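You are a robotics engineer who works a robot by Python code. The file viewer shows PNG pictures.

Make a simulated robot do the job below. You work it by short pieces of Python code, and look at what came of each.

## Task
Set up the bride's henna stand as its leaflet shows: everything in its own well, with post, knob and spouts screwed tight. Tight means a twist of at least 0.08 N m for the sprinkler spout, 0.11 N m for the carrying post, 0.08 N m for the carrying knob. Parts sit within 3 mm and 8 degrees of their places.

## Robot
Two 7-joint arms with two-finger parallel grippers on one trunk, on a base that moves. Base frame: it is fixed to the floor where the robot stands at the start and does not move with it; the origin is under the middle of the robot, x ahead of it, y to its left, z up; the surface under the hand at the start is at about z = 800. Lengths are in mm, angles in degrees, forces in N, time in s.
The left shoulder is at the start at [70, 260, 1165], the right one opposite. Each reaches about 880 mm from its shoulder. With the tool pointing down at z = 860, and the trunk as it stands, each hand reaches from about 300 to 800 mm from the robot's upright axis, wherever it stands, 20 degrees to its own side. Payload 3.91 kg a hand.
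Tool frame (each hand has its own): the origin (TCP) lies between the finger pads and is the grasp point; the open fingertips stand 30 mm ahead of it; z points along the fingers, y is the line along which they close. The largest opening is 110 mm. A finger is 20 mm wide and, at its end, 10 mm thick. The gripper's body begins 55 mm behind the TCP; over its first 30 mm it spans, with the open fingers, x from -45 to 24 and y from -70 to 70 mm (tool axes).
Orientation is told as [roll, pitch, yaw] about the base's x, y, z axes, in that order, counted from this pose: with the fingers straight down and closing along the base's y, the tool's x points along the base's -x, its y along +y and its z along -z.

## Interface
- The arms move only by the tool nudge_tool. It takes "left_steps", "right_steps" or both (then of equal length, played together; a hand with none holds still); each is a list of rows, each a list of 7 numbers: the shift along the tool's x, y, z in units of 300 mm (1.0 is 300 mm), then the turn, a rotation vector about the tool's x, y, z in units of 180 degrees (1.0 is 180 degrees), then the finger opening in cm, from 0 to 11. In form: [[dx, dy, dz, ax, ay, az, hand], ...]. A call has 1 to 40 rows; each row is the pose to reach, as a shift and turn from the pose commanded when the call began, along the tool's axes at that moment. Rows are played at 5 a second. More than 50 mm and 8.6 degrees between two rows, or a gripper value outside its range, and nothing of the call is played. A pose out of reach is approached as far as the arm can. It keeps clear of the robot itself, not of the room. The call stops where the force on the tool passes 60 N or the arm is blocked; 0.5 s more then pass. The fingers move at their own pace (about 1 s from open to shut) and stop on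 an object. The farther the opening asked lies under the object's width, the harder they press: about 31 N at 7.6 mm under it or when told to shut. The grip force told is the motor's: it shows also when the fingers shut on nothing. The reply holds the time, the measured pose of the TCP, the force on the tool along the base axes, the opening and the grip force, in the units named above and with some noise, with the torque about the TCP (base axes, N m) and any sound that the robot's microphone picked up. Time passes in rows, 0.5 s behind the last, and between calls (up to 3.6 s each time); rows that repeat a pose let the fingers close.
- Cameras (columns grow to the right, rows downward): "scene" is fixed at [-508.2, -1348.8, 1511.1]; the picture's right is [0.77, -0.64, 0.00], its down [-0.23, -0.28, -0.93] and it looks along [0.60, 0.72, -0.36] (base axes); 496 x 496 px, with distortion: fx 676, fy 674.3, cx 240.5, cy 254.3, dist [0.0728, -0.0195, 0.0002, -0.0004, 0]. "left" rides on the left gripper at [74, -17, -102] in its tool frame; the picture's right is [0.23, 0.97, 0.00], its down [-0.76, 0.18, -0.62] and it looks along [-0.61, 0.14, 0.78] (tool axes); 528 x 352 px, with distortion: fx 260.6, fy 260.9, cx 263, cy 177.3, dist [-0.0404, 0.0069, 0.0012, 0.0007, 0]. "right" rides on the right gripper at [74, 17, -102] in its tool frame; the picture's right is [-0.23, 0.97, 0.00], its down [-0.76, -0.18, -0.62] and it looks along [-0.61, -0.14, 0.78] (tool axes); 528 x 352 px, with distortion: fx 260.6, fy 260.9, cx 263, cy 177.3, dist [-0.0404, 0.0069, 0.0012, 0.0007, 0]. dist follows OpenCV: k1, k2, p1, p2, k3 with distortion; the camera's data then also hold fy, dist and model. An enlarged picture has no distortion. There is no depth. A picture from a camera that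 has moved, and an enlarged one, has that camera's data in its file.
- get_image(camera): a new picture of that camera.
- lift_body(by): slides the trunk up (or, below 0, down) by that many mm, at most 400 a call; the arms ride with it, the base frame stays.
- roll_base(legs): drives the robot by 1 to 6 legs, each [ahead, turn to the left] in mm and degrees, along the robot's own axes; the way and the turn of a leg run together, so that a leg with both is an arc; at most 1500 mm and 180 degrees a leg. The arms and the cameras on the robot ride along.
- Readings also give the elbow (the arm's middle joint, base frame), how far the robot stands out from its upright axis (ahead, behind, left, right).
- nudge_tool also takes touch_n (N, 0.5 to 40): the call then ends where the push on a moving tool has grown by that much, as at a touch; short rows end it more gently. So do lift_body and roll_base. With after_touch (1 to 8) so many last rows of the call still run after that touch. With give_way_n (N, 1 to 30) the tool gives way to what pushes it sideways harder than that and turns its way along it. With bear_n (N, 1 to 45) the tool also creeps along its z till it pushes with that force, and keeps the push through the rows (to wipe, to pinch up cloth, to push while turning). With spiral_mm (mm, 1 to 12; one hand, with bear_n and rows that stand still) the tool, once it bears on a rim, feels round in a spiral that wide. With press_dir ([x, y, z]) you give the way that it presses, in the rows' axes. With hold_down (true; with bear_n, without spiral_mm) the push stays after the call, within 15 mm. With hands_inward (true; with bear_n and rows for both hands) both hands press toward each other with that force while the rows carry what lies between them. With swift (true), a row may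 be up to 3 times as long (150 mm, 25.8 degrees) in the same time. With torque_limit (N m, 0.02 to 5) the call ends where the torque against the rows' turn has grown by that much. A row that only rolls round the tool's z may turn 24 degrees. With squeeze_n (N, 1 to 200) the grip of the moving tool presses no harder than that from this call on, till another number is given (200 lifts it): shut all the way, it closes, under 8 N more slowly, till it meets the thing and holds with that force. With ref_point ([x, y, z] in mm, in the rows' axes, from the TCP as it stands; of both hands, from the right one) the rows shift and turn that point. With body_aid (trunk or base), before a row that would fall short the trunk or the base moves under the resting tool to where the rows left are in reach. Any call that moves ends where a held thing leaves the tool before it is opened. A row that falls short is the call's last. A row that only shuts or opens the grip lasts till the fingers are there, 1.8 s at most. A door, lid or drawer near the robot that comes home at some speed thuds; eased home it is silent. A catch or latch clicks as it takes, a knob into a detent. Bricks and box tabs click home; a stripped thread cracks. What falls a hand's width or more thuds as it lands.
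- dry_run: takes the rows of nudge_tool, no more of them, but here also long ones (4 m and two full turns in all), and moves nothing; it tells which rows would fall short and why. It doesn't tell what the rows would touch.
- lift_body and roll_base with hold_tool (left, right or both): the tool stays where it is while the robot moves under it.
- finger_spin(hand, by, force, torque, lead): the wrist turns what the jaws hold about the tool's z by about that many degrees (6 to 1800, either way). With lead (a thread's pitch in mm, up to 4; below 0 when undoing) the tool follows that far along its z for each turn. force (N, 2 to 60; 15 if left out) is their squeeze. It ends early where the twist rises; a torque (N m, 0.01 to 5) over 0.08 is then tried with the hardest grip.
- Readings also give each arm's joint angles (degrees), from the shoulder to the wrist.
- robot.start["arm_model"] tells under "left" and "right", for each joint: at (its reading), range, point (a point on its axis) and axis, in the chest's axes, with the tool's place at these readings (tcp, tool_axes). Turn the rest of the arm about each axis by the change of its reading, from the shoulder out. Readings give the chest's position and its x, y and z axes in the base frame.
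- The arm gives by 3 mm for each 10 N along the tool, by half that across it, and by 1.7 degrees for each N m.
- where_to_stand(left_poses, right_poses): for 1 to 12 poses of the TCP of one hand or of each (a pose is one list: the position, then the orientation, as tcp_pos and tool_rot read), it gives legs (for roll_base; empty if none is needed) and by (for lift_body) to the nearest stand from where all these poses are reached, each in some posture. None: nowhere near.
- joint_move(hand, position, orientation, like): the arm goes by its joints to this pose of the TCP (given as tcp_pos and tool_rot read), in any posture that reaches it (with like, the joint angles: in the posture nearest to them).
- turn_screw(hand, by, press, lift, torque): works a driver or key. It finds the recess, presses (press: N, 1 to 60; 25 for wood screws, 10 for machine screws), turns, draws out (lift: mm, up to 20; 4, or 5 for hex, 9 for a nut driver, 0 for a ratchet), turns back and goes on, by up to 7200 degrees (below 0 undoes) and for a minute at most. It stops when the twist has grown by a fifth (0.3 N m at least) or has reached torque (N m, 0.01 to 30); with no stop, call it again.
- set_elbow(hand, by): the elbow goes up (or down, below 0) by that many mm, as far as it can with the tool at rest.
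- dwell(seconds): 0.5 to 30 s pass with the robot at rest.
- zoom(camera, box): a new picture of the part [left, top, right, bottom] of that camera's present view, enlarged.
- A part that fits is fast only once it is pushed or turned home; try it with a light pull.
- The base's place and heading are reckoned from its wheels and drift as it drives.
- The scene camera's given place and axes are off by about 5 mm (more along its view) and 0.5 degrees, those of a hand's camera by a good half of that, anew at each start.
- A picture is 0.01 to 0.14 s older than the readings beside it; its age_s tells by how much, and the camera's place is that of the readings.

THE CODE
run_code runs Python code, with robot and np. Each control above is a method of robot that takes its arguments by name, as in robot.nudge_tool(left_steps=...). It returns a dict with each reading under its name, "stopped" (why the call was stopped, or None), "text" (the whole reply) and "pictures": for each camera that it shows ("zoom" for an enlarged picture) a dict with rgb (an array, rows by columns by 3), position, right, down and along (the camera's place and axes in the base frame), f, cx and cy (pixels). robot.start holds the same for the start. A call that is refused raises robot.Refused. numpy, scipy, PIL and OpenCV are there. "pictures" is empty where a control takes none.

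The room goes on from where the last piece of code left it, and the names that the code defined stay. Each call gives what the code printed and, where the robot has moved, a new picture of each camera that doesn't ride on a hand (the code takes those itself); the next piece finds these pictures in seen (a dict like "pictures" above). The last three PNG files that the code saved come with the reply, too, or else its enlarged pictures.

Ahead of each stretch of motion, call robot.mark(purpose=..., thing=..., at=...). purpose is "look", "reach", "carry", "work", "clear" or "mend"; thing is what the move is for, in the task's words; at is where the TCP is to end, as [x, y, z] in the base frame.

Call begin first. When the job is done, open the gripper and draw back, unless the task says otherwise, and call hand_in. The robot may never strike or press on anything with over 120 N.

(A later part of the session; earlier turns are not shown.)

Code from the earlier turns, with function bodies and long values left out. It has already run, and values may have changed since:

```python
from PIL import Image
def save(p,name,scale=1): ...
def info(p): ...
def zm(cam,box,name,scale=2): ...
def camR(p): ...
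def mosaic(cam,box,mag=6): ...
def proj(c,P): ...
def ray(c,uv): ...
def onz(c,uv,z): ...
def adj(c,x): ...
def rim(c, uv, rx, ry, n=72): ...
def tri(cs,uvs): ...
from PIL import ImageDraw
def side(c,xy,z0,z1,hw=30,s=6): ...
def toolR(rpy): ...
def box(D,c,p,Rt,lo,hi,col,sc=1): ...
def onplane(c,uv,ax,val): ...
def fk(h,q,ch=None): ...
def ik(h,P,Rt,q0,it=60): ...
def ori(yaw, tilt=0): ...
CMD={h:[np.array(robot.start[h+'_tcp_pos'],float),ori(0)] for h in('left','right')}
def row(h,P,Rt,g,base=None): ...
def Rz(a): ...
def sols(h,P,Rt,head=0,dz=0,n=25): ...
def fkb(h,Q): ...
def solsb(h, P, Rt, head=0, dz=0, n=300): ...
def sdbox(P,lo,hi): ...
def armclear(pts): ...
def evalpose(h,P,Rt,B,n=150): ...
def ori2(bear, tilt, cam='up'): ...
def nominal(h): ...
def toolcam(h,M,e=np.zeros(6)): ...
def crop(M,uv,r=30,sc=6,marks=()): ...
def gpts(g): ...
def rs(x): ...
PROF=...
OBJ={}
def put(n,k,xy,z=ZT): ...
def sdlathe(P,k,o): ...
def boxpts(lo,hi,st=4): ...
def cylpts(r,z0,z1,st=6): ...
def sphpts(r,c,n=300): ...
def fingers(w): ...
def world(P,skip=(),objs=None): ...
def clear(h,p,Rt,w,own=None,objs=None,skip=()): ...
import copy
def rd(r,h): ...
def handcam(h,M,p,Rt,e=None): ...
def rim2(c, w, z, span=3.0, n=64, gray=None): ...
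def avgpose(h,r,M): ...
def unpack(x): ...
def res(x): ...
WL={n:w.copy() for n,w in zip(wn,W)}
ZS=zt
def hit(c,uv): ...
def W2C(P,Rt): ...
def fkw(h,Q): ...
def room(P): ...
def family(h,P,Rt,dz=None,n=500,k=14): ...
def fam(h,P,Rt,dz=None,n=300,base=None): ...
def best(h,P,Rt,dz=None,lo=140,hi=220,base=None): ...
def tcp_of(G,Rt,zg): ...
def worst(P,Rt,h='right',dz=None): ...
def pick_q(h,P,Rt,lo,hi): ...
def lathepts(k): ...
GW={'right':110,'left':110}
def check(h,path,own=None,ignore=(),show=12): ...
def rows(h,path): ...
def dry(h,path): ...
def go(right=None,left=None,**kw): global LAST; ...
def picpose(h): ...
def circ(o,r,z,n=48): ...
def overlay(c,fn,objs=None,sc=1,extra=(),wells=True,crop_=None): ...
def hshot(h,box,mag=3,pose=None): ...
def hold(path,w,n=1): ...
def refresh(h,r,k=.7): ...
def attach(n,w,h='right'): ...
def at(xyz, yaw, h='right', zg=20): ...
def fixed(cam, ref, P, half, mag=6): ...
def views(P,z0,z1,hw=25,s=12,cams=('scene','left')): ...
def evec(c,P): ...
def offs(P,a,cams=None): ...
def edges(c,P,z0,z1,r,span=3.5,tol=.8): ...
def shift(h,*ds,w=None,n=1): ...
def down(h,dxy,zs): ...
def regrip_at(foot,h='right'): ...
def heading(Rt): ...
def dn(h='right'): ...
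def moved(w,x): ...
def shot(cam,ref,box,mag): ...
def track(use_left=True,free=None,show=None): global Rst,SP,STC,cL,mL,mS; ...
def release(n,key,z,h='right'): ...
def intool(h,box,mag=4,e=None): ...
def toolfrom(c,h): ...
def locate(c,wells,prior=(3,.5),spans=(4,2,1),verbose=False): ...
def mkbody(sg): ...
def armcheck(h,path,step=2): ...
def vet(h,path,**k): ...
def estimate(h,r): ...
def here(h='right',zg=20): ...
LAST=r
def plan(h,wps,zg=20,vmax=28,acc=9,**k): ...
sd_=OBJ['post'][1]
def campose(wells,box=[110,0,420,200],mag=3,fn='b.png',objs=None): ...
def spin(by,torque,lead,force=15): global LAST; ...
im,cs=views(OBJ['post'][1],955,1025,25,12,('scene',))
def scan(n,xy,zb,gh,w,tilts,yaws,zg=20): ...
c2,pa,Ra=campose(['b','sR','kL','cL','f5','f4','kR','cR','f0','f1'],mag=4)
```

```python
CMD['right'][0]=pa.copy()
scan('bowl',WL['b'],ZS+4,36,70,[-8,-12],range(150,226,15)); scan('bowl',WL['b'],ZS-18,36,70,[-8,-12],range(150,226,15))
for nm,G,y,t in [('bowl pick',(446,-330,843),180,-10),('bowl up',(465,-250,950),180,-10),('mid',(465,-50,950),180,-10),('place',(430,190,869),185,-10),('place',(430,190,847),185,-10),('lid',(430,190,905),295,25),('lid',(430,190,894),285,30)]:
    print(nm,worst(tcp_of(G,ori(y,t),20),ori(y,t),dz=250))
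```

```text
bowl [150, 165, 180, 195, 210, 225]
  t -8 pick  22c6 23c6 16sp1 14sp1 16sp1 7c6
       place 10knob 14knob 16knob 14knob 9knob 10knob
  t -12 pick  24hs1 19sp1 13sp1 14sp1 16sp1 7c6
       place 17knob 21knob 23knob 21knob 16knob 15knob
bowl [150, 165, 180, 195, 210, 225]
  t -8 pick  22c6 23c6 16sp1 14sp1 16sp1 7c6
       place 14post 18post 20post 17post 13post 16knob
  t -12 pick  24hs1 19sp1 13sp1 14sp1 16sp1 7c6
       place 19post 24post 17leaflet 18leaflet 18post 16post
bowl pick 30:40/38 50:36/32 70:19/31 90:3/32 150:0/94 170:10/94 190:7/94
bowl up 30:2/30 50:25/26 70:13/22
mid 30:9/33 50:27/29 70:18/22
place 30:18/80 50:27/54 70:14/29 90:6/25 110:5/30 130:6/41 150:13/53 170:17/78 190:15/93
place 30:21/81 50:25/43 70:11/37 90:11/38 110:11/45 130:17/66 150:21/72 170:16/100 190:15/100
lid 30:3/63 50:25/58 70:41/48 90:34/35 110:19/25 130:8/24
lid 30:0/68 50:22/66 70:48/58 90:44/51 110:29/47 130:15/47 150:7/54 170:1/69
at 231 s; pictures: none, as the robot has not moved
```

```python
Rb=ori(172,-8); Gb=OBJ['bowl'][1]+[0,0,37]
pr=plan('right',[(here()+[0,0,48],ori(216,0),48,14,16),([425,20,1025],ori(200,-2),74,80),([440,-290,985],ori(175,-7),74,60),(Gb+[4,0,50],Rb,74,0,18)]); vet('right',pr)
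```

```text
30 rows; fing-knob 7.9@1 | fing-post 19.8@0 | fing-sp1 25.6@29
arm (joint margin/room): 0:25/119 2:25/117 4:25/113 6:25/101 8:24/88 10:22/84 12:19/88 14:21/99 16:21/92 18:20/84 20:22/76 22:24/66 24:27/53 26:33/34 28:37/27 29:36/27
dry: every row is in reach
at 231 s; pictures: scene
```

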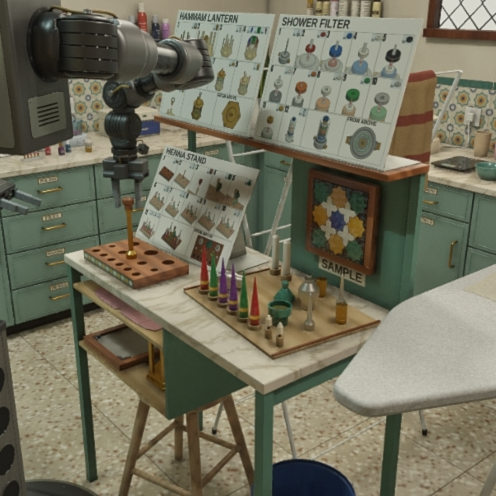

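```python
robot.mark(purpose='reach',thing='henna bowl',at=tcp_of(Gb,Rb,20).round().tolist())
r=go(right=pr); refresh('right',r,.5)
M=intool('right',[0,0,528,230],3); cR=handcam('right',M,*CMD['right']); overlay(cR,'a.png',objs=[n for n in OBJ if n!='sprA'])
```

```text
right t 237.1 pos [ 448.8 -333.7  912.5] err [-4.4 -2.8 -1.3] [-0.11 -0.09  0.01] F [0.2, -1.1, 0.1] M [-0.02, -0.01, 0.03] w 74.5 0.1 
   q [69.6, 77.4, -122.2, 92.2, -42.6, 0.2, -35.8] el [377.9, -434.4, 1363.8] chest z 1415.8
right joints allow a turn about the tool's z of: [210.0, -140.0]
at 237 s; pictures: scene, a.png
```

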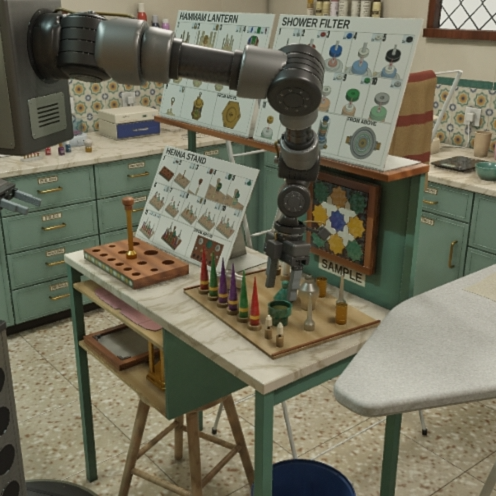

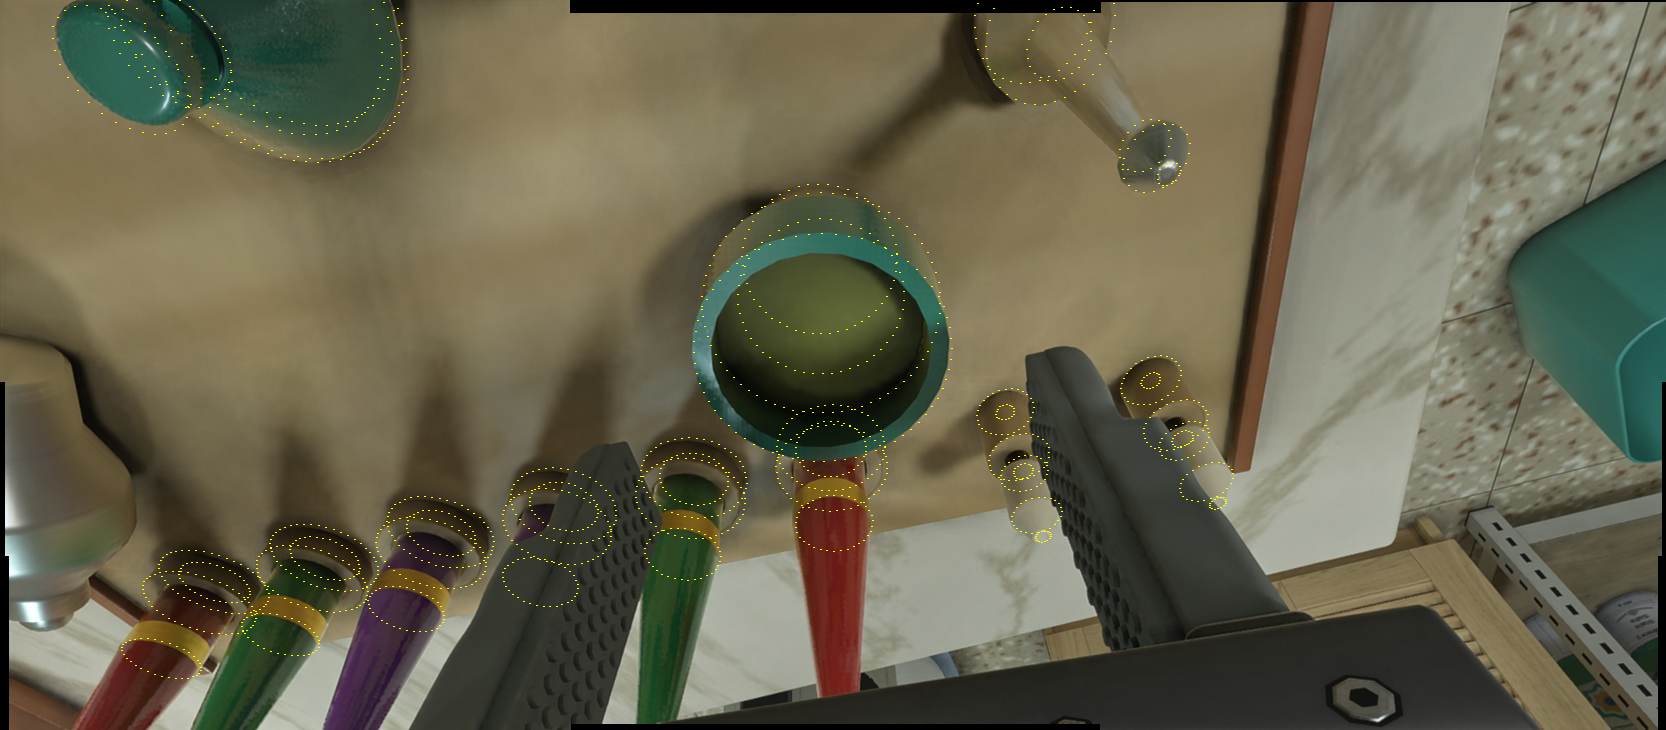

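```python
def grab(n,G,Rt,wopen,wpart,sq,zg=20,via=None,guard=True,v=10):
    pr=plan('right',([] if via is None else via)+[(G,Rt,wopen,0,v)],zg=zg); o=check('right',pr)
    r=go(right=pr,**({'touch_n':10} if guard else {}))
    if r['stopped']: return r
    r=go(right=shift('right',[0,0,0],w=0),squeeze_n=sq); refresh('right',r,.4); attach(n,wpart); return r
r=grab('bowl',Gb,Rb,74,56,20)
M=intool('right',[110,0,420,215],3); cR=handcam('right',M,*CMD['right']); overlay(cR,'a.png',objs=[n for n in OBJ if n!='sprA'])
o=OBJ['bowl'][1]; wb=WL['b']
pr=plan('right',[(*at(o+[3,0,40],172),0,20,14),(*at([446,-300,945],176),0,50),(*at([440,-20,950],180),0,70),(*at([437,140,865],181),0,40),(*at([wb[0]+1,wb[1],846],181),0,10,14),(*at([wb[0],wb[1],834],181),0,0,8)])
vet('right',pr)
```

```text
6 rows; fing-bowl 8.7@3 | fing-sp1 21.2@5 | body-sp1 21.3@5 | body-c6 22.0@5 | fing-tray 25.7@5
right t 239.5 pos [ 447.7 -333.2  862.3] err [-1.5 -2.3 -1.5] [-0.22 -0.17 -0.27] F [0.0, 0.7, 0.2] M [-0.01, 0.0, 0.02] w 74.5 0.1 
   q [61.4, 71.3, -122.6, 84.6, -34.3, 2.3, -34.9] el [395.3, -408.1, 1331.9] chest z 1415.8
right joints allow a turn about the tool's z of: [210.0, -140.0]
right t 240.9 pos [ 448.2 -333.8  862.6] err [-1.  -2.9 -1.2] [-0.22 -0.17 -0.27] F [-0.7, 0.1, 0.2] M [-0.01, -0.02, 0.02] w 55.3 18.5 
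   q [61.3, 71.3, -122.6, 84.5, -34.3, 2.4, -35.0] el [391.0, -409.7, 1331.7] chest z 1415.8
right joints allow a turn about the tool's z of: [210.0, -140.0]
foot in tool [ 5.18 -0.   56.3 ]
31 rows; load-stand 5.1@30 | load-tray 7.3@0 | load-table 13.3@0 | body-knob 15.0@28 | load-c1 16.7@15 | body-post 18.7@28 | load-c2 18.8@13 | load-c3 22.1@12 | load-c6 22.4@0 | body-c6 23.1@0 | load-hc6 24.4@0 | fing-sp1 24.6@0 | load-post 25.9@30 | load-c4 26.9@10 | body-sp1 28.2@0
arm (joint margin/room): 0:39/37 2:37/29 4:34/30 6:26/51 8:20/59 10:21/61 12:22/63 14:25/64 16:24/65 18:23/60 20:26/46 22:28/34 24:26/29 26:24/27 28:26/24 30:27/30
dry: every row is in reach
at 241 s; pictures: scene, a.png
```

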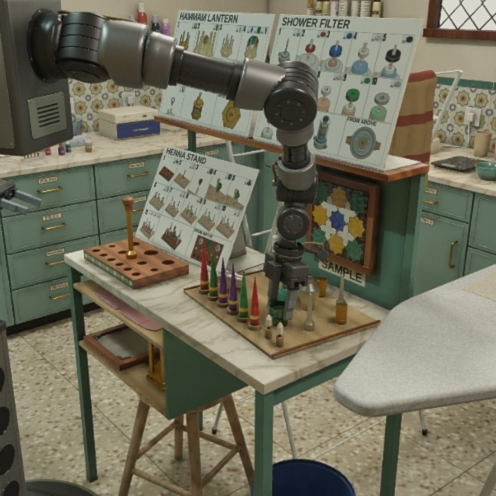

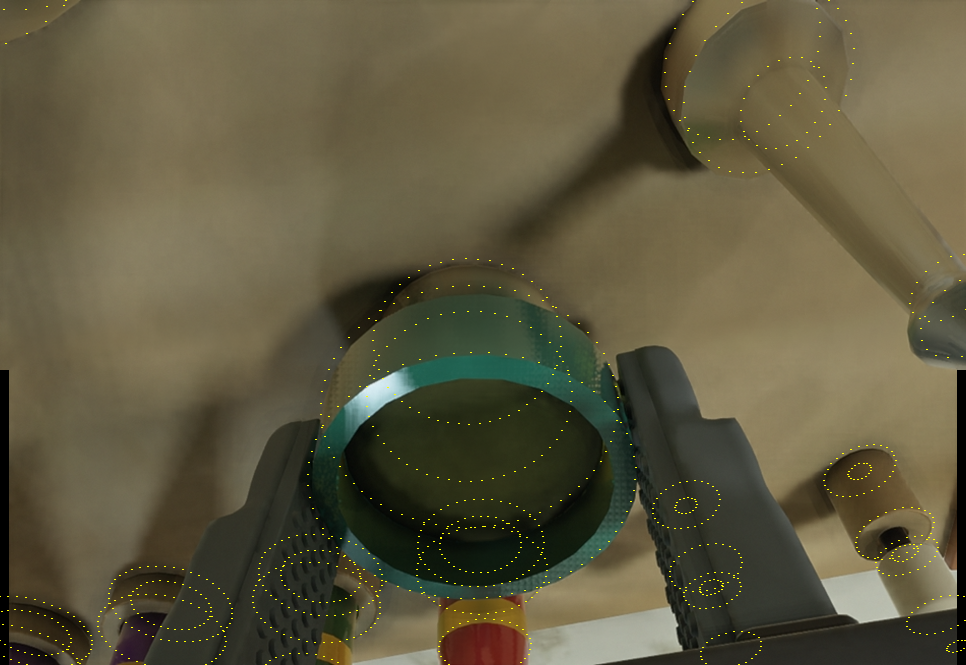

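```python
pr=plan('right',[(*at(o+[3,0,40],172),0,20,14),(*at([450,-305,962],176),0,45),(*at([445,-10,965],180),0,60),(*at([439,140,868],181),0,40,22),(*at([wb[0]+1,wb[1],846],181),0,10,14),(*at([wb[0],wb[1],834],181),0,0,8)])
vet('right',pr)
robot.mark(purpose='carry',thing='henna bowl',at=pr[-1][0].round().tolist())
r=go(right=pr); refresh('right',r,.5)
def aim(key,r_,z0,z1,wells=None,zv=None,hw=None,free=None):
    # offset of the held part from its well, by the two still cameras
    track(free=free); P=WL[key] if key in WL else key
    hw=hw or r_+12; zv=zv or (ZS-12,z1+10)
    im,cs=views(P,zv[0],zv[1],hw,min(14,420/hw)); e=[edges(c,P,z0,z1,r_) for c in cs]; d=offs(P,[e[0][0],e[1][0]])
    im=Image.fromarray(im); D=ImageDraw.Draw(im); s_=min(14,420/hw); w_=im.width/2
    for i,(o_,rr) in enumerate(e):
        for sg_ in(-1,1):
            x=i*w_+(hw+o_+sg_*rr)*s_
            for zz in(z0,z1): D.line([(x,(zv[1]-zz)*s_-6),(x,(zv[1]-zz)*s_+6)],fill='red')
    im.save('a.png'); print('edges',[(float(a),float(b)) for a,b in e],'offset xy',d); return d
d=aim('b',20,836,846,free=['f0','f1','f2','f3','f4','f5','cL','kL','cR','kR','sR'])
c2,pa,Ra=campose(['sL','sR','kL','kR','cL','cR'],box=[30,0,500,215]); print(WL['b'])
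```

```text
34 rows; load-stand 5.1@33 | load-tray 7.3@0 | load-table 13.3@0 | body-knob 15.1@31 | body-post 18.7@32 | load-c6 22.4@0 | body-c6 23.1@0 | load-hc6 24.4@0 | fing-sp1 24.6@0 | load-post 25.9@33 | body-shelf 26.5@9 | body-sp1 28.1@0
arm (joint margin/room): 0:38/37 2:36/29 4:35/29 6:25/50 8:20/59 10:21/61 12:22/63 14:23/64 16:23/65 18:22/65 20:26/61 22:26/53 24:27/39 26:27/30 28:28/27 30:27/25 32:25/27 33:28/30
dry: every row is in reach
right t 248.1 pos [433.6 189.1 891.7] err [ 0.4 -0.   1.2] [ 0.46  0.16 -0.36] F [0.9, 0.1, -0.1] M [-0.02, -0.02, 0.02] w 54.9 18.7 
   q [70.1, 7.2, -111.7, 52.6, -60.1, 6.0, -9.2] el [406.3, -5.3, 1277.4] chest z 1416.8
right joints allow a turn about the tool's z of: [360.0, -180.0]
stand [ 0.72 -0.8  -0.16] left cam [ 0.07  0.05 -0.03  0.    0.01 -0.  ] med 0.26
edges [(0.05, 19.2), (-1.6, 19.7)] offset xy [0.89 1.38]
by camera: tcp [434.68 190.   892.59] minus cmd [ 1.25 -0.08  1.52] [ 0.2  -0.2  -0.09]
   foot [432.17 190.29 836.11] lean [-0.15 -0.4 ]
[430.56 189.    20.47]
at 248 s; pictures: scene, a.png, b.png
```

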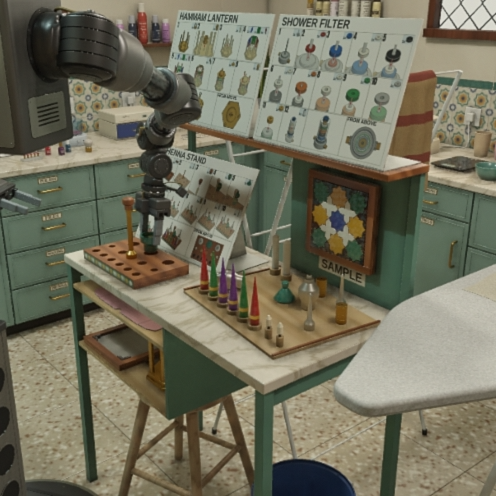

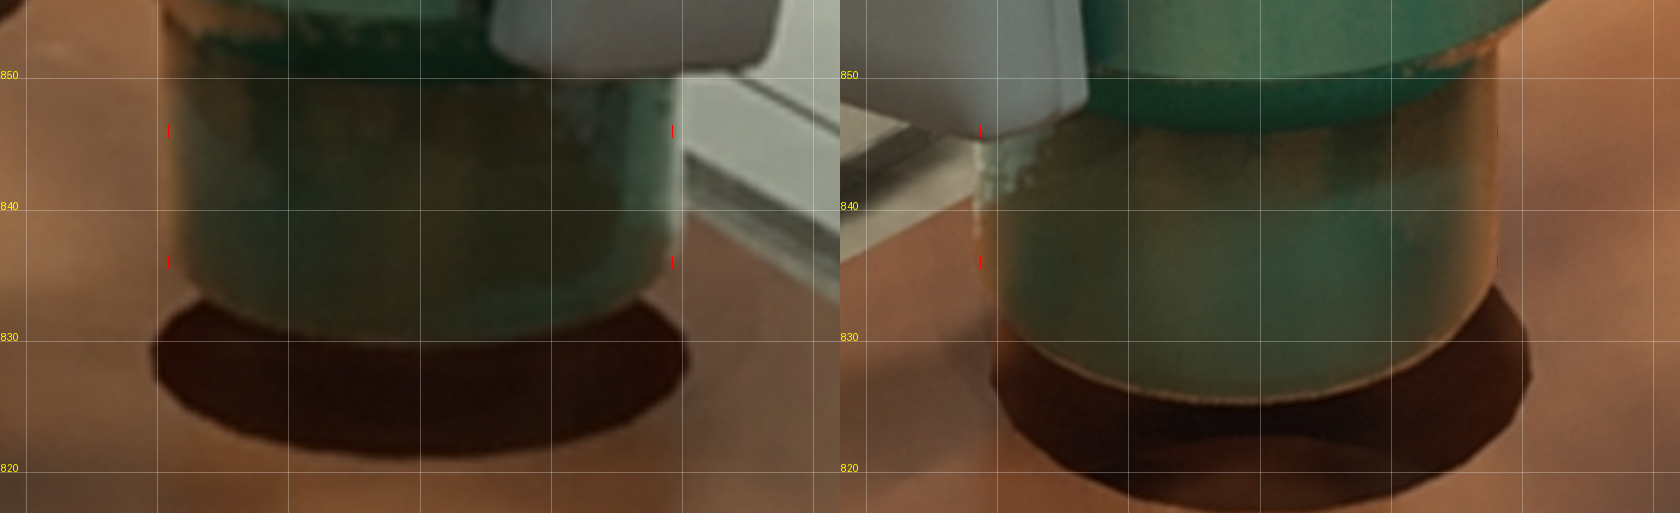

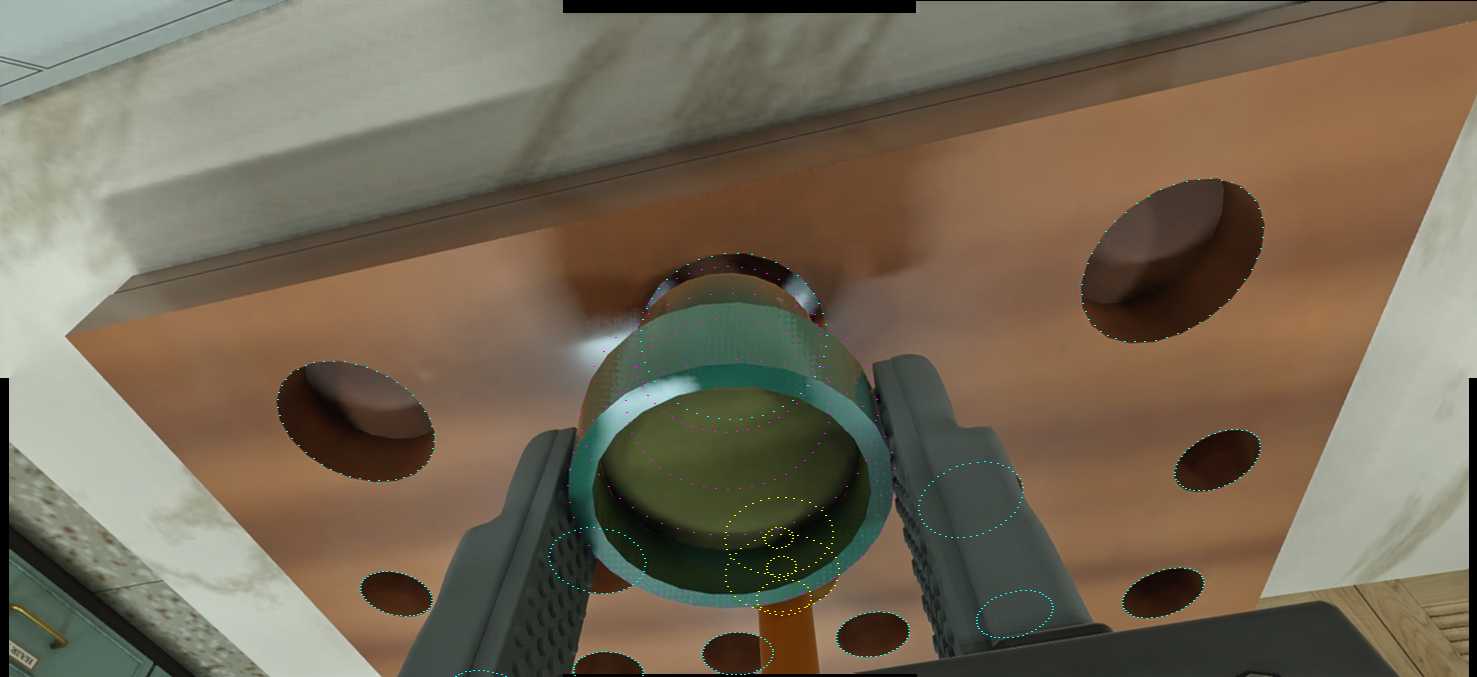

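```python
def lower(d,depth,first=2,touch=4,step=4):
    zs=[-first*.4,-first]+list(-np.arange(first+step*.6,depth+3.01,step)); 
    if zs[-1]>-(depth+2): zs.append(-(depth+3))
    z0=CMD['right'][0][2]; keep=[CMD['right'][0].copy(),CMD['right'][1].copy()]
    r=go(right=down('right',d,zs),touch_n=touch)
    e=estimate('right',r); CMD['right']=[np.r_[keep[0][:2]-d,e[0][2]],keep[1]]
    print('went down about',round(z0-e[0][2],1),'of',round(depth,1)); return r
CMD['right'][0]=pa.copy()
robot.mark(purpose='carry',thing='henna bowl',at=(pa+[-1.2,-1.4,-25]).round().tolist())
r=lower(np.array([1.2,1.45]),25.1)
im,cs=views(WL['b'],815,875,35,11); Image.fromarray(im).save('a.png')
c2,pa,Ra=campose(['sL','sR','kL','kR','cL','cR'],box=[30,0,500,215])
```

```text
right t 250.7 pos [432.5 187.  866.2] err [-1.  -1.6  1.7] [ 0.26  0.11 -0.24] F [-0.8, -0.6, 0.4] M [-0.02, -0.03, 0.0] w 54.9 18.4 
   q [67.4, 5.1, -113.3, 46.6, -57.9, 7.6, -11.9] el [393.8, 3.8, 1261.1] chest z 1416.8
right joints allow a turn about the tool's z of: [350.0, -180.0]
stopped in row 9 (right hand): the force on the tool changed by as much as was asked; the commanded pose now lies on the row's line, as far along as the tool got
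went down about 26.5 of 25.1
by camera: tcp [434.38 187.91 867.37] minus cmd [ 0.9  -0.64  1.29] [ 0.15 -0.1  -0.09]
   foot [431.77 188.15 810.9 ] lean [-0.05 -0.35]
at 251 s; pictures: scene, a.png, b.png
```

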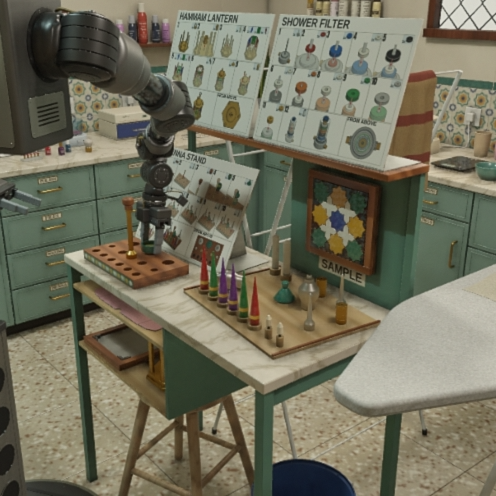

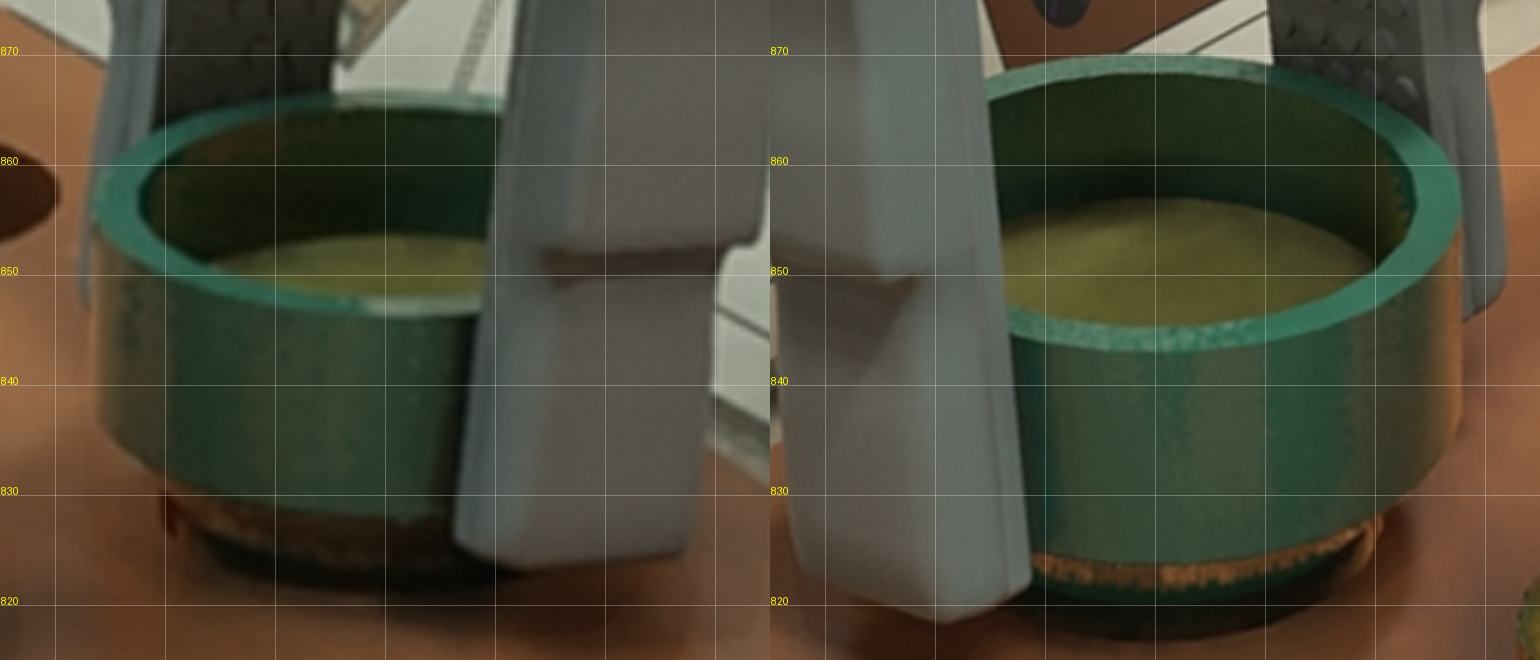

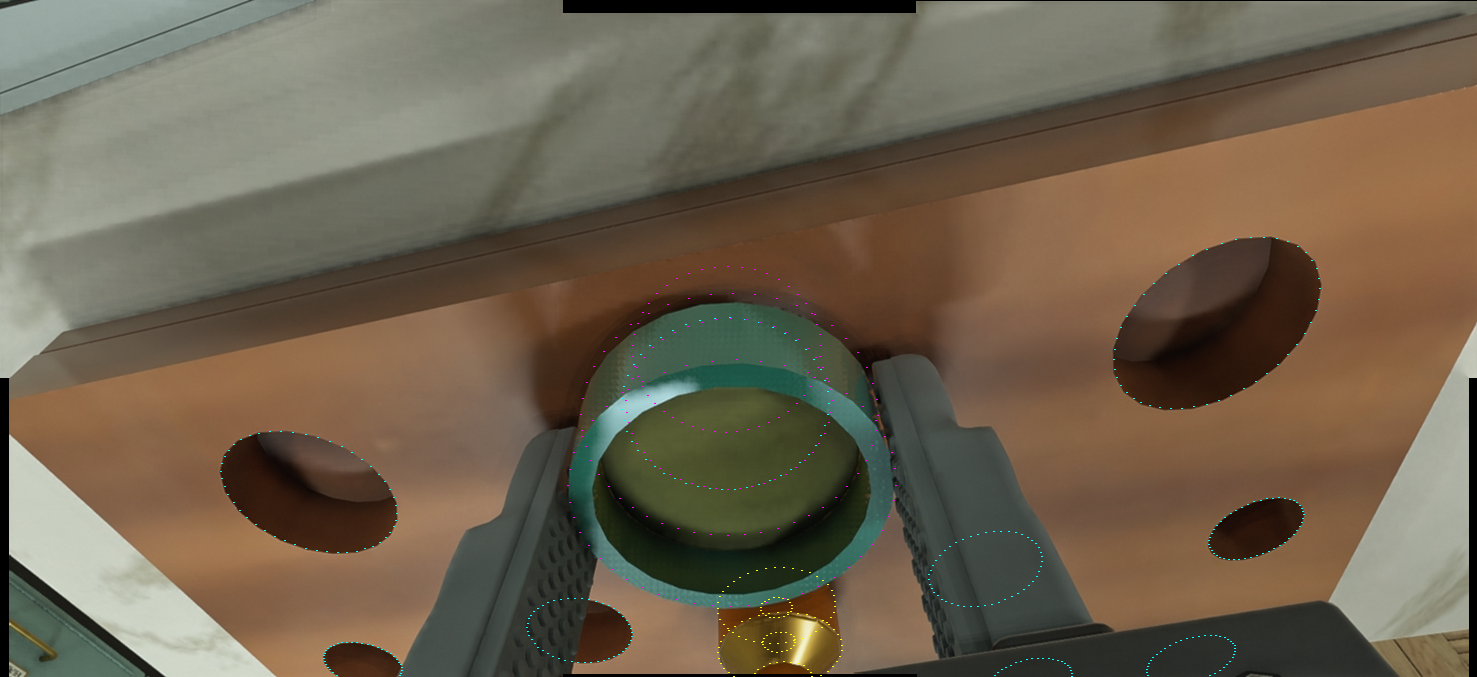

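```python
CMD['right'][0]=pa.copy(); release('bowl','b',810.9); GW['right']=72
def leave(w,wps,**k):
    GW['right']=w; p,Rt=CMD['right']; return [(p,Rt,w)]+plan('right',wps,**k)
Rl=ori(172,25); Gl=OBJ['lid'][1]+[0,0,43.5]
pr=leave(72,[(here()+[3,-2,45],CMD['right'][1],72,20,14),([450,90,945],ori(180,0),72,50),([470,-70,985],ori(178,18),34,60),(Gl-85*Rl[:,2],Rl,34,40),(Gl-35*Rl[:,2],Rl,34,0,16)]); vet('right',pr)
```

```text
29 rows; fing-bowl 6.1@2 | fing-stand 7.2@0 | body-knob 15.8@5 | fing-lid 19.5@28 | body-post 20.7@0 | fing-sprB 26.0@28 | body-leaflet 27.6@0
arm (joint margin/room): 0:27/40 2:27/29 4:27/25 6:28/37 8:27/55 10:26/68 12:25/84 14:21/86 16:20/90 18:22/101 20:27/89 22:30/91 24:34/92 26:41/85 28:44/81
dry: every row is in reach
at 251 s; pictures: scene
```

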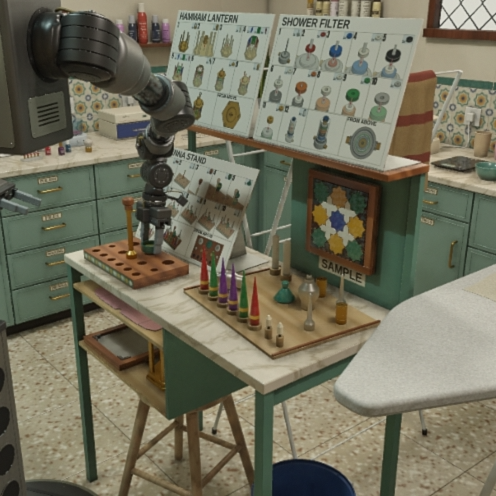

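```python
def letgo(thing,w,wps,**k):
    pr=leave(w,wps,**k); check('right',pr,show=6)
    robot.mark(purpose='clear',thing=thing,at=pr[-1][0].round().tolist()); r=go(right=pr); return r
def reach(thing,G,Rt,wps,zg=20,purpose='reach',**k):
    pr=plan('right',wps,zg=zg,**k); o=check('right',pr); armcheck('right',pr,3); t=robot.dry_run(right_steps=rows('right',pr))['text']
    if 'every row' not in t or o[0][1][0]<3: print('NOT RUN',t); return None
    robot.mark(purpose=purpose,thing=thing,at=tcp_of(G,Rt,zg).round().tolist()); r=go(right=pr); refresh('right',r,.5); return r
def look(box=[0,0,528,230],mag=3,fn='a.png',skip=('sprA',)):
    global cR
    M=intool('right',box,mag); cR=handcam('right',M,*CMD['right']); overlay(cR,fn,objs=[n for n in OBJ if n not in skip],wells=False)
letgo('henna bowl',72,[(here()+[3,-2,40],CMD['right'][1],72,0,16)])
r=reach('bowl lid',Gl,Rl,[([450,90,945],ori(180,0),72,50),([470,-70,985],ori(178,18),34,60),(Gl-85*Rl[:,2],Rl,34,40),(Gl-35*Rl[:,2],Rl,34,0,16)])
look()
```

```text
6 rows; fing-bowl 6.1@2 | fing-stand 7.2@0
right t 252.5 pos [435.1 185.8 907.8] err [-2.3 -0.1  0.4] [ 0.26  0.01 -0.24] F [0.1, -0.5, -0.4] M [0.02, 0.02, -0.04] w 72.0 0.1 
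   q [71.5, 9.0, -110.2, 56.2, -61.8, 4.8, -8.1] el [416.1, -12.1, 1290.4] chest z 1416.8
right joints allow a turn about the tool's z of: [200.0, -190.0]
24 rows; body-knob 16.3@1 | fing-lid 19.5@23 | body-post 21.9@0 | fing-bowl 23.4@0 | fing-sprB 26.0@23
arm (joint margin/room): 0:26/24 3:26/48 6:26/73 9:23/86 12:23/92 15:27/90 18:32/94 21:41/86 23:44/81
right t 257.8 pos [ 514.1 -245.   899.7] err [-2.6 -1.3 -0.6] [ 0.18 -0.03  0.08] F [-0.1, -0.6, -0.8] M [0.02, 0.01, 0.0] w 34.1 0.1 
   q [63.3, 69.0, -120.5, 101.6, -23.0, -41.3, -30.0] el [401.8, -395.0, 1334.7] chest z 1417.1
right joints allow a turn about the tool's z of: [210.0, -150.0]
at 258 s; pictures: scene, a.png
```

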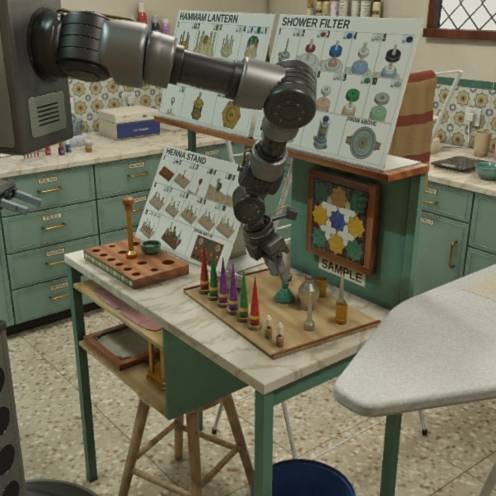

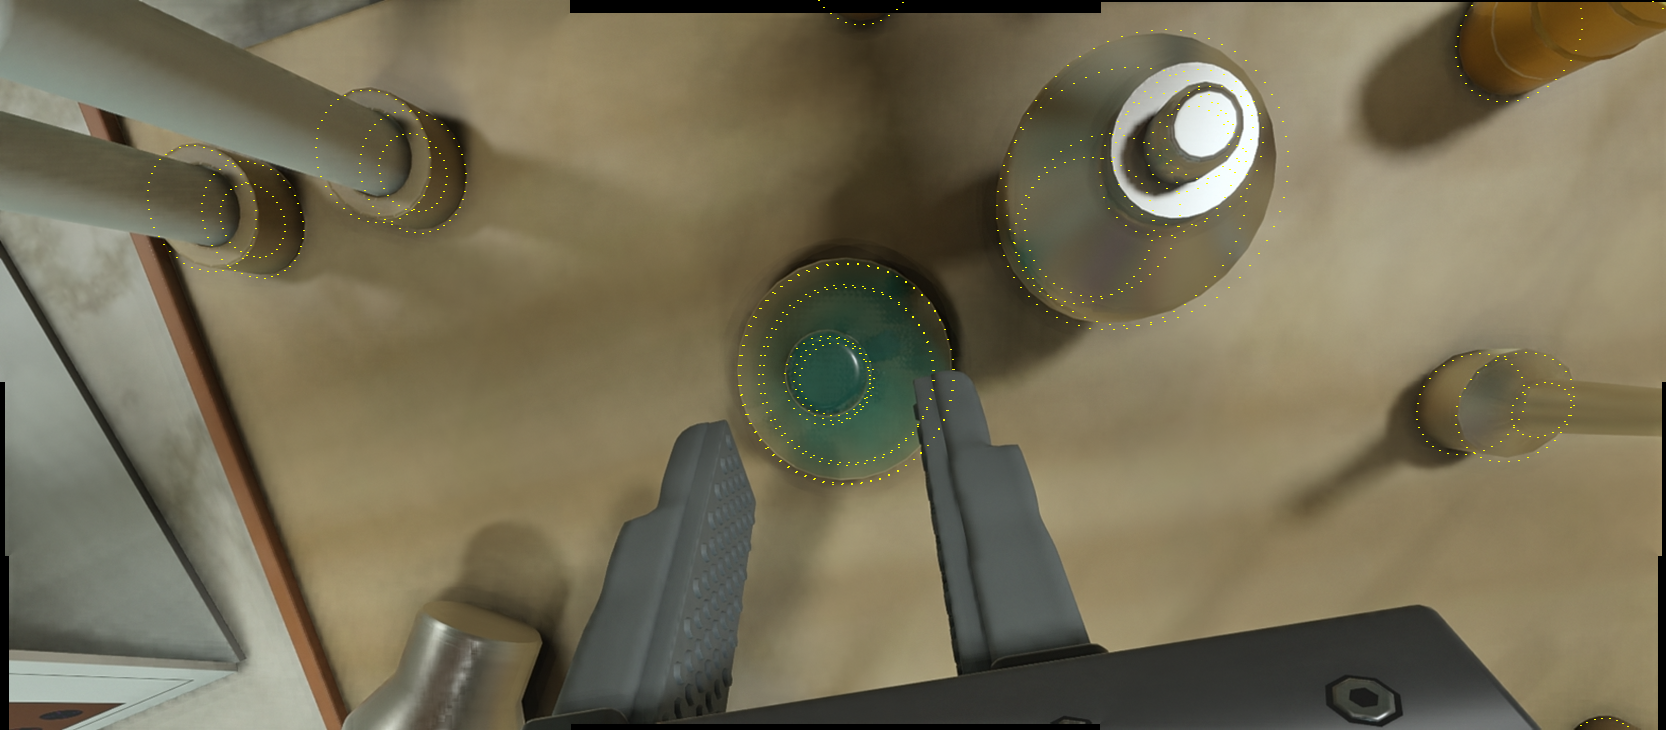

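```python
OBJ['lid'][1][:2]+=[1.0,.2]; spr_view1=cR
Gl=OBJ['lid'][1]+[0,0,43.5]
r=grab('lid',Gl,Rl,34,18,20,zg=24)
look([110,0,420,215],3)
o=OBJ['lid'][1]; wb=WL['b']
pr=plan('right',[(*at(o+[-8,3,35],174),0,20,14),(*at([475,-130,950],205),0,60),(*at([455,60,945],280),0,50),(*at([wb[0]+3,wb[1]-12,890],293),0,20,20),(*at([wb[0],wb[1],874],293),0,8,12),(*at([wb[0],wb[1],862],293),0,0,8)])
vet('right',pr)
```

```text
5 rows; fing-lid 7.9@2 | fing-sprB 14.9@4
right t 259.5 pos [ 531.3 -247.1  871.2] err [ 0.6 -1.8 -1.1] [ 0.18 -0.03  0.08] F [0.6, 0.1, -1.0] M [0.01, -0.02, 0.0] w 34.1 0.1 
   q [60.1, 65.4, -120.5, 93.8, -19.1, -37.4, -31.4] el [405.4, -376.5, 1314.2] chest z 1417.1
right joints allow a turn about the tool's z of: [220.0, -150.0]
right t 260.8 pos [ 530.4 -247.4  872.1] err [-0.3 -2.1 -0.2] [ 0.09 -0.01  0.14] F [1.1, -0.3, -0.3] M [-0.01, -0.03, 0.02] w 16.7 18.8 
   q [60.1, 65.5, -120.4, 93.9, -19.2, -37.3, -31.4] el [405.4, -376.5, 1314.2] chest z 1417.1
right joints allow a turn about the tool's z of: [220.0, -150.0]
foot in tool [-18.32   0.    63.41]
45 rows; load-bowl 5.1@44 | load-tray 7.2@0 | load-table 13.2@0 | load-sprB 20.7@1 | body-knob 20.9@44 | fing-sprB 23.6@0 | load-post 27.1@44
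arm (joint margin/room): 0:49/76 2:44/77 4:42/79 6:38/86 8:31/98 10:24/109 12:21/116 14:21/117 16:21/117 18:22/113 20:23/104 22:26/94 24:29/83 26:32/71 28:36/59 30:38/51 32:40/48 34:42/39 36:40/28 38:41/21 40:42/19 42:42/21 44:43/26
Traceback (most recent call last):
  File "code69", line 8, in <module>
    vet('right',pr)
    ~~~^^^^^^^^^^^^
  File "code48", line 16, in vet
    def vet(h,path,**k): check(h,path,**k); armcheck(h,path); dry(h,path)
                                                              ~~~^^^^^^^^
  File "code34", line 57, in dry
    def dry(h,path): print('dry:',robot.dry_run(**{h+'_steps':rows(h,path)})['text'][:500])
                                  ~~~~~~~~~~~~~^^^^^^^^^^^^^^^^^^^^^^^^^^^^^
Refused: the rows must be a list of 1 to 40 entries
at 261 s; pictures: scene, a.png
```

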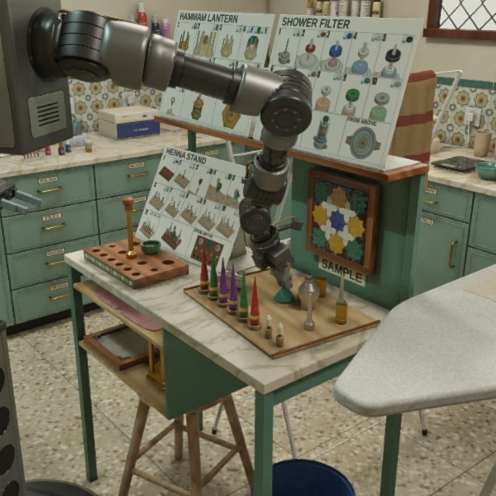

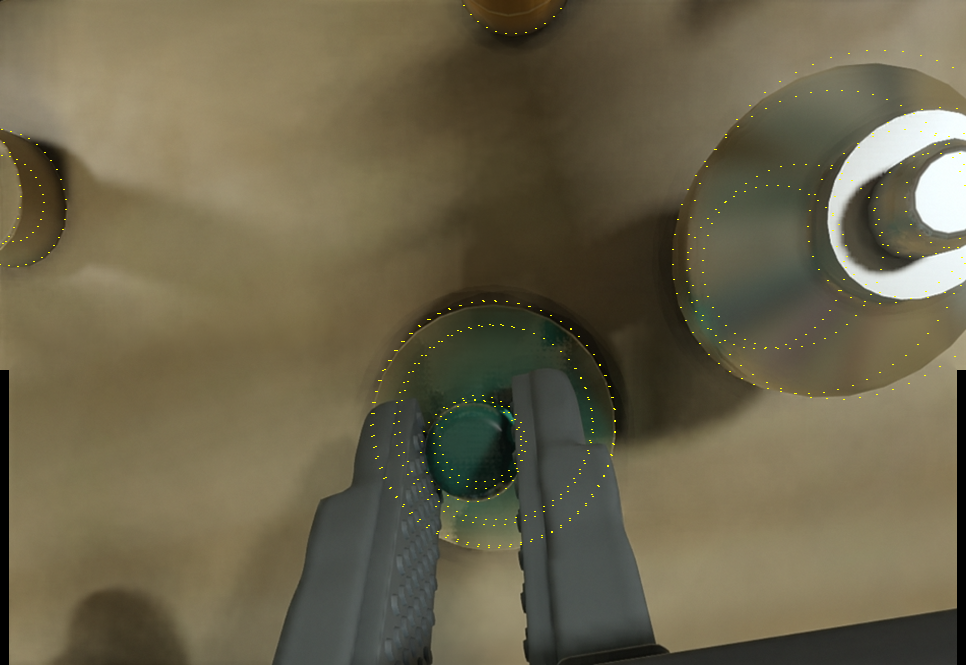

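```python
pr=plan('right',[(*at(o+[-8,3,35],178),0,20,16),(*at([470,-130,950],212),0,60),(*at([435,70,940],278),0,50),(*at([wb[0]+1,wb[1]-12,888],290),0,20,22),(*at([wb[0],wb[1],872],290),0,8,12),(*at([wb[0],wb[1],862],290),0,0,8)],vmax=33)
vet('right',pr)
```

```text
41 rows; load-bowl 5.1@40 | load-tray 7.1@0 | load-table 13.1@0 | body-knob 17.8@40 | load-sprB 20.8@1 | fing-sprB 23.6@0 | load-c1 25.0@18 | load-post 27.3@39
arm (joint margin/room): 0:49/76 2:44/80 4:42/83 6:38/89 8:31/101 10:24/112 12:21/118 14:20/119 16:20/119 18:21/113 20:24/102 22:27/90 24:31/77 26:35/66 28:37/61 30:39/56 32:42/42 34:42/30 36:42/25 38:42/26 40:41/30
Traceback (most recent call last):
  File "code70", line 3, in <module>
    vet('right',pr)
    ~~~^^^^^^^^^^^^
  File "code48", line 16, in vet
    def vet(h,path,**k): check(h,path,**k); armcheck(h,path); dry(h,path)
                                                              ~~~^^^^^^^^
  File "code34", line 57, in dry
    def dry(h,path): print('dry:',robot.dry_run(**{h+'_steps':rows(h,path)})['text'][:500])
                                  ~~~~~~~~~~~~~^^^^^^^^^^^^^^^^^^^^^^^^^^^^^
Refused: the rows must be a list of 1 to 40 entries
at 261 s; pictures: none, as the robot has not moved
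```

```python
def carry(thing,wps,purpose='carry',**k):
    pr=plan('right',wps,**k); o=check('right',pr); armcheck('right',pr,3)
    if len(pr)>40: print('NOT RUN: too long'); return None
    t=robot.dry_run(right_steps=rows('right',pr))['text']
    if 'every row' not in t or o[0][1][0]<2.5: print('NOT RUN',t); return None
    robot.mark(purpose=purpose,thing=thing,at=pr[-1][0].round().tolist()); r=go(right=pr); refresh('right',r,.5); return r
r=carry('bowl lid',[(*at(o+[-8,3,35],180),0,20,17),(*at([475,-130,955],214),0,60),(*at([440,70,945],278),0,50),(*at([wb[0]+1,wb[1]-12,888],290),0,22,24),(*at([wb[0],wb[1],872],290),0,8,14),(*at([wb[0],wb[1],862],290),0,0,9)],vmax=35)
if r:
    track(free=['f0','f1','f2','f3','f4','f5','cL','kL','cR','kR'])
    im,cs=views(WL['b'],835,895,38,11); Image.fromarray(im).save('a.png')
    print('bowl',[edges(c,WL['b'],842,854,27.8) for c in cs],'lid',[edges(c,WL['b'],867.5,870.5,27.8) for c in cs])
    c2,pa,Ra=campose(['sL','kL','cL','f5','f4','f3'],box=[30,0,500,215])
```

```text
40 rows; load-bowl 5.1@39 | load-tray 5.6@0 | load-table 11.6@0 | body-knob 17.8@39 | load-sprB 21.3@2 | fing-sprB 23.5@0 | load-post 27.3@38
arm (joint margin/room): 0:50/78 3:43/82 6:39/87 9:28/103 12:22/115 15:21/117 18:22/111 21:26/93 24:32/74 27:36/61 30:40/52 33:42/30 36:42/27 39:43/30
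right t 269.2 pos [432.8 177.9 926.6] err [-1.3 -1.5 -0.6] [-0.1   0.03 -0.46] F [1.1, -0.6, -0.9] M [0.01, 0.0, 0.04] w 16.7 18.5 
   q [73.7, 26.1, -116.3, 81.0, -31.7, 0.2, -113.1] el [455.5, -115.2, 1307.0] chest z 1418.5
right joints allow a turn about the tool's z of: [330.0, -70.0]
stand [ 0.72 -0.81 -0.17] left cam [ 0.2  -0.18  0.08  0.01  0.02 -0.02] med 0.26
bowl [(np.float64(1.3), np.float64(27.4)), (np.float64(-0.1), np.float64(27.95))] lid [(np.float64(0.95), np.float64(27.8)), (np.float64(0.2), np.float64(27.7))]
by camera: tcp [434.41 180.03 927.65] minus cmd [0.31 0.4  0.84] [-0.17  0.02 -0.16]
   foot [430.94 189.36 862.4 ] lean [0.02 0.21]
at 269 s; pictures: scene, a.png, b.png
```

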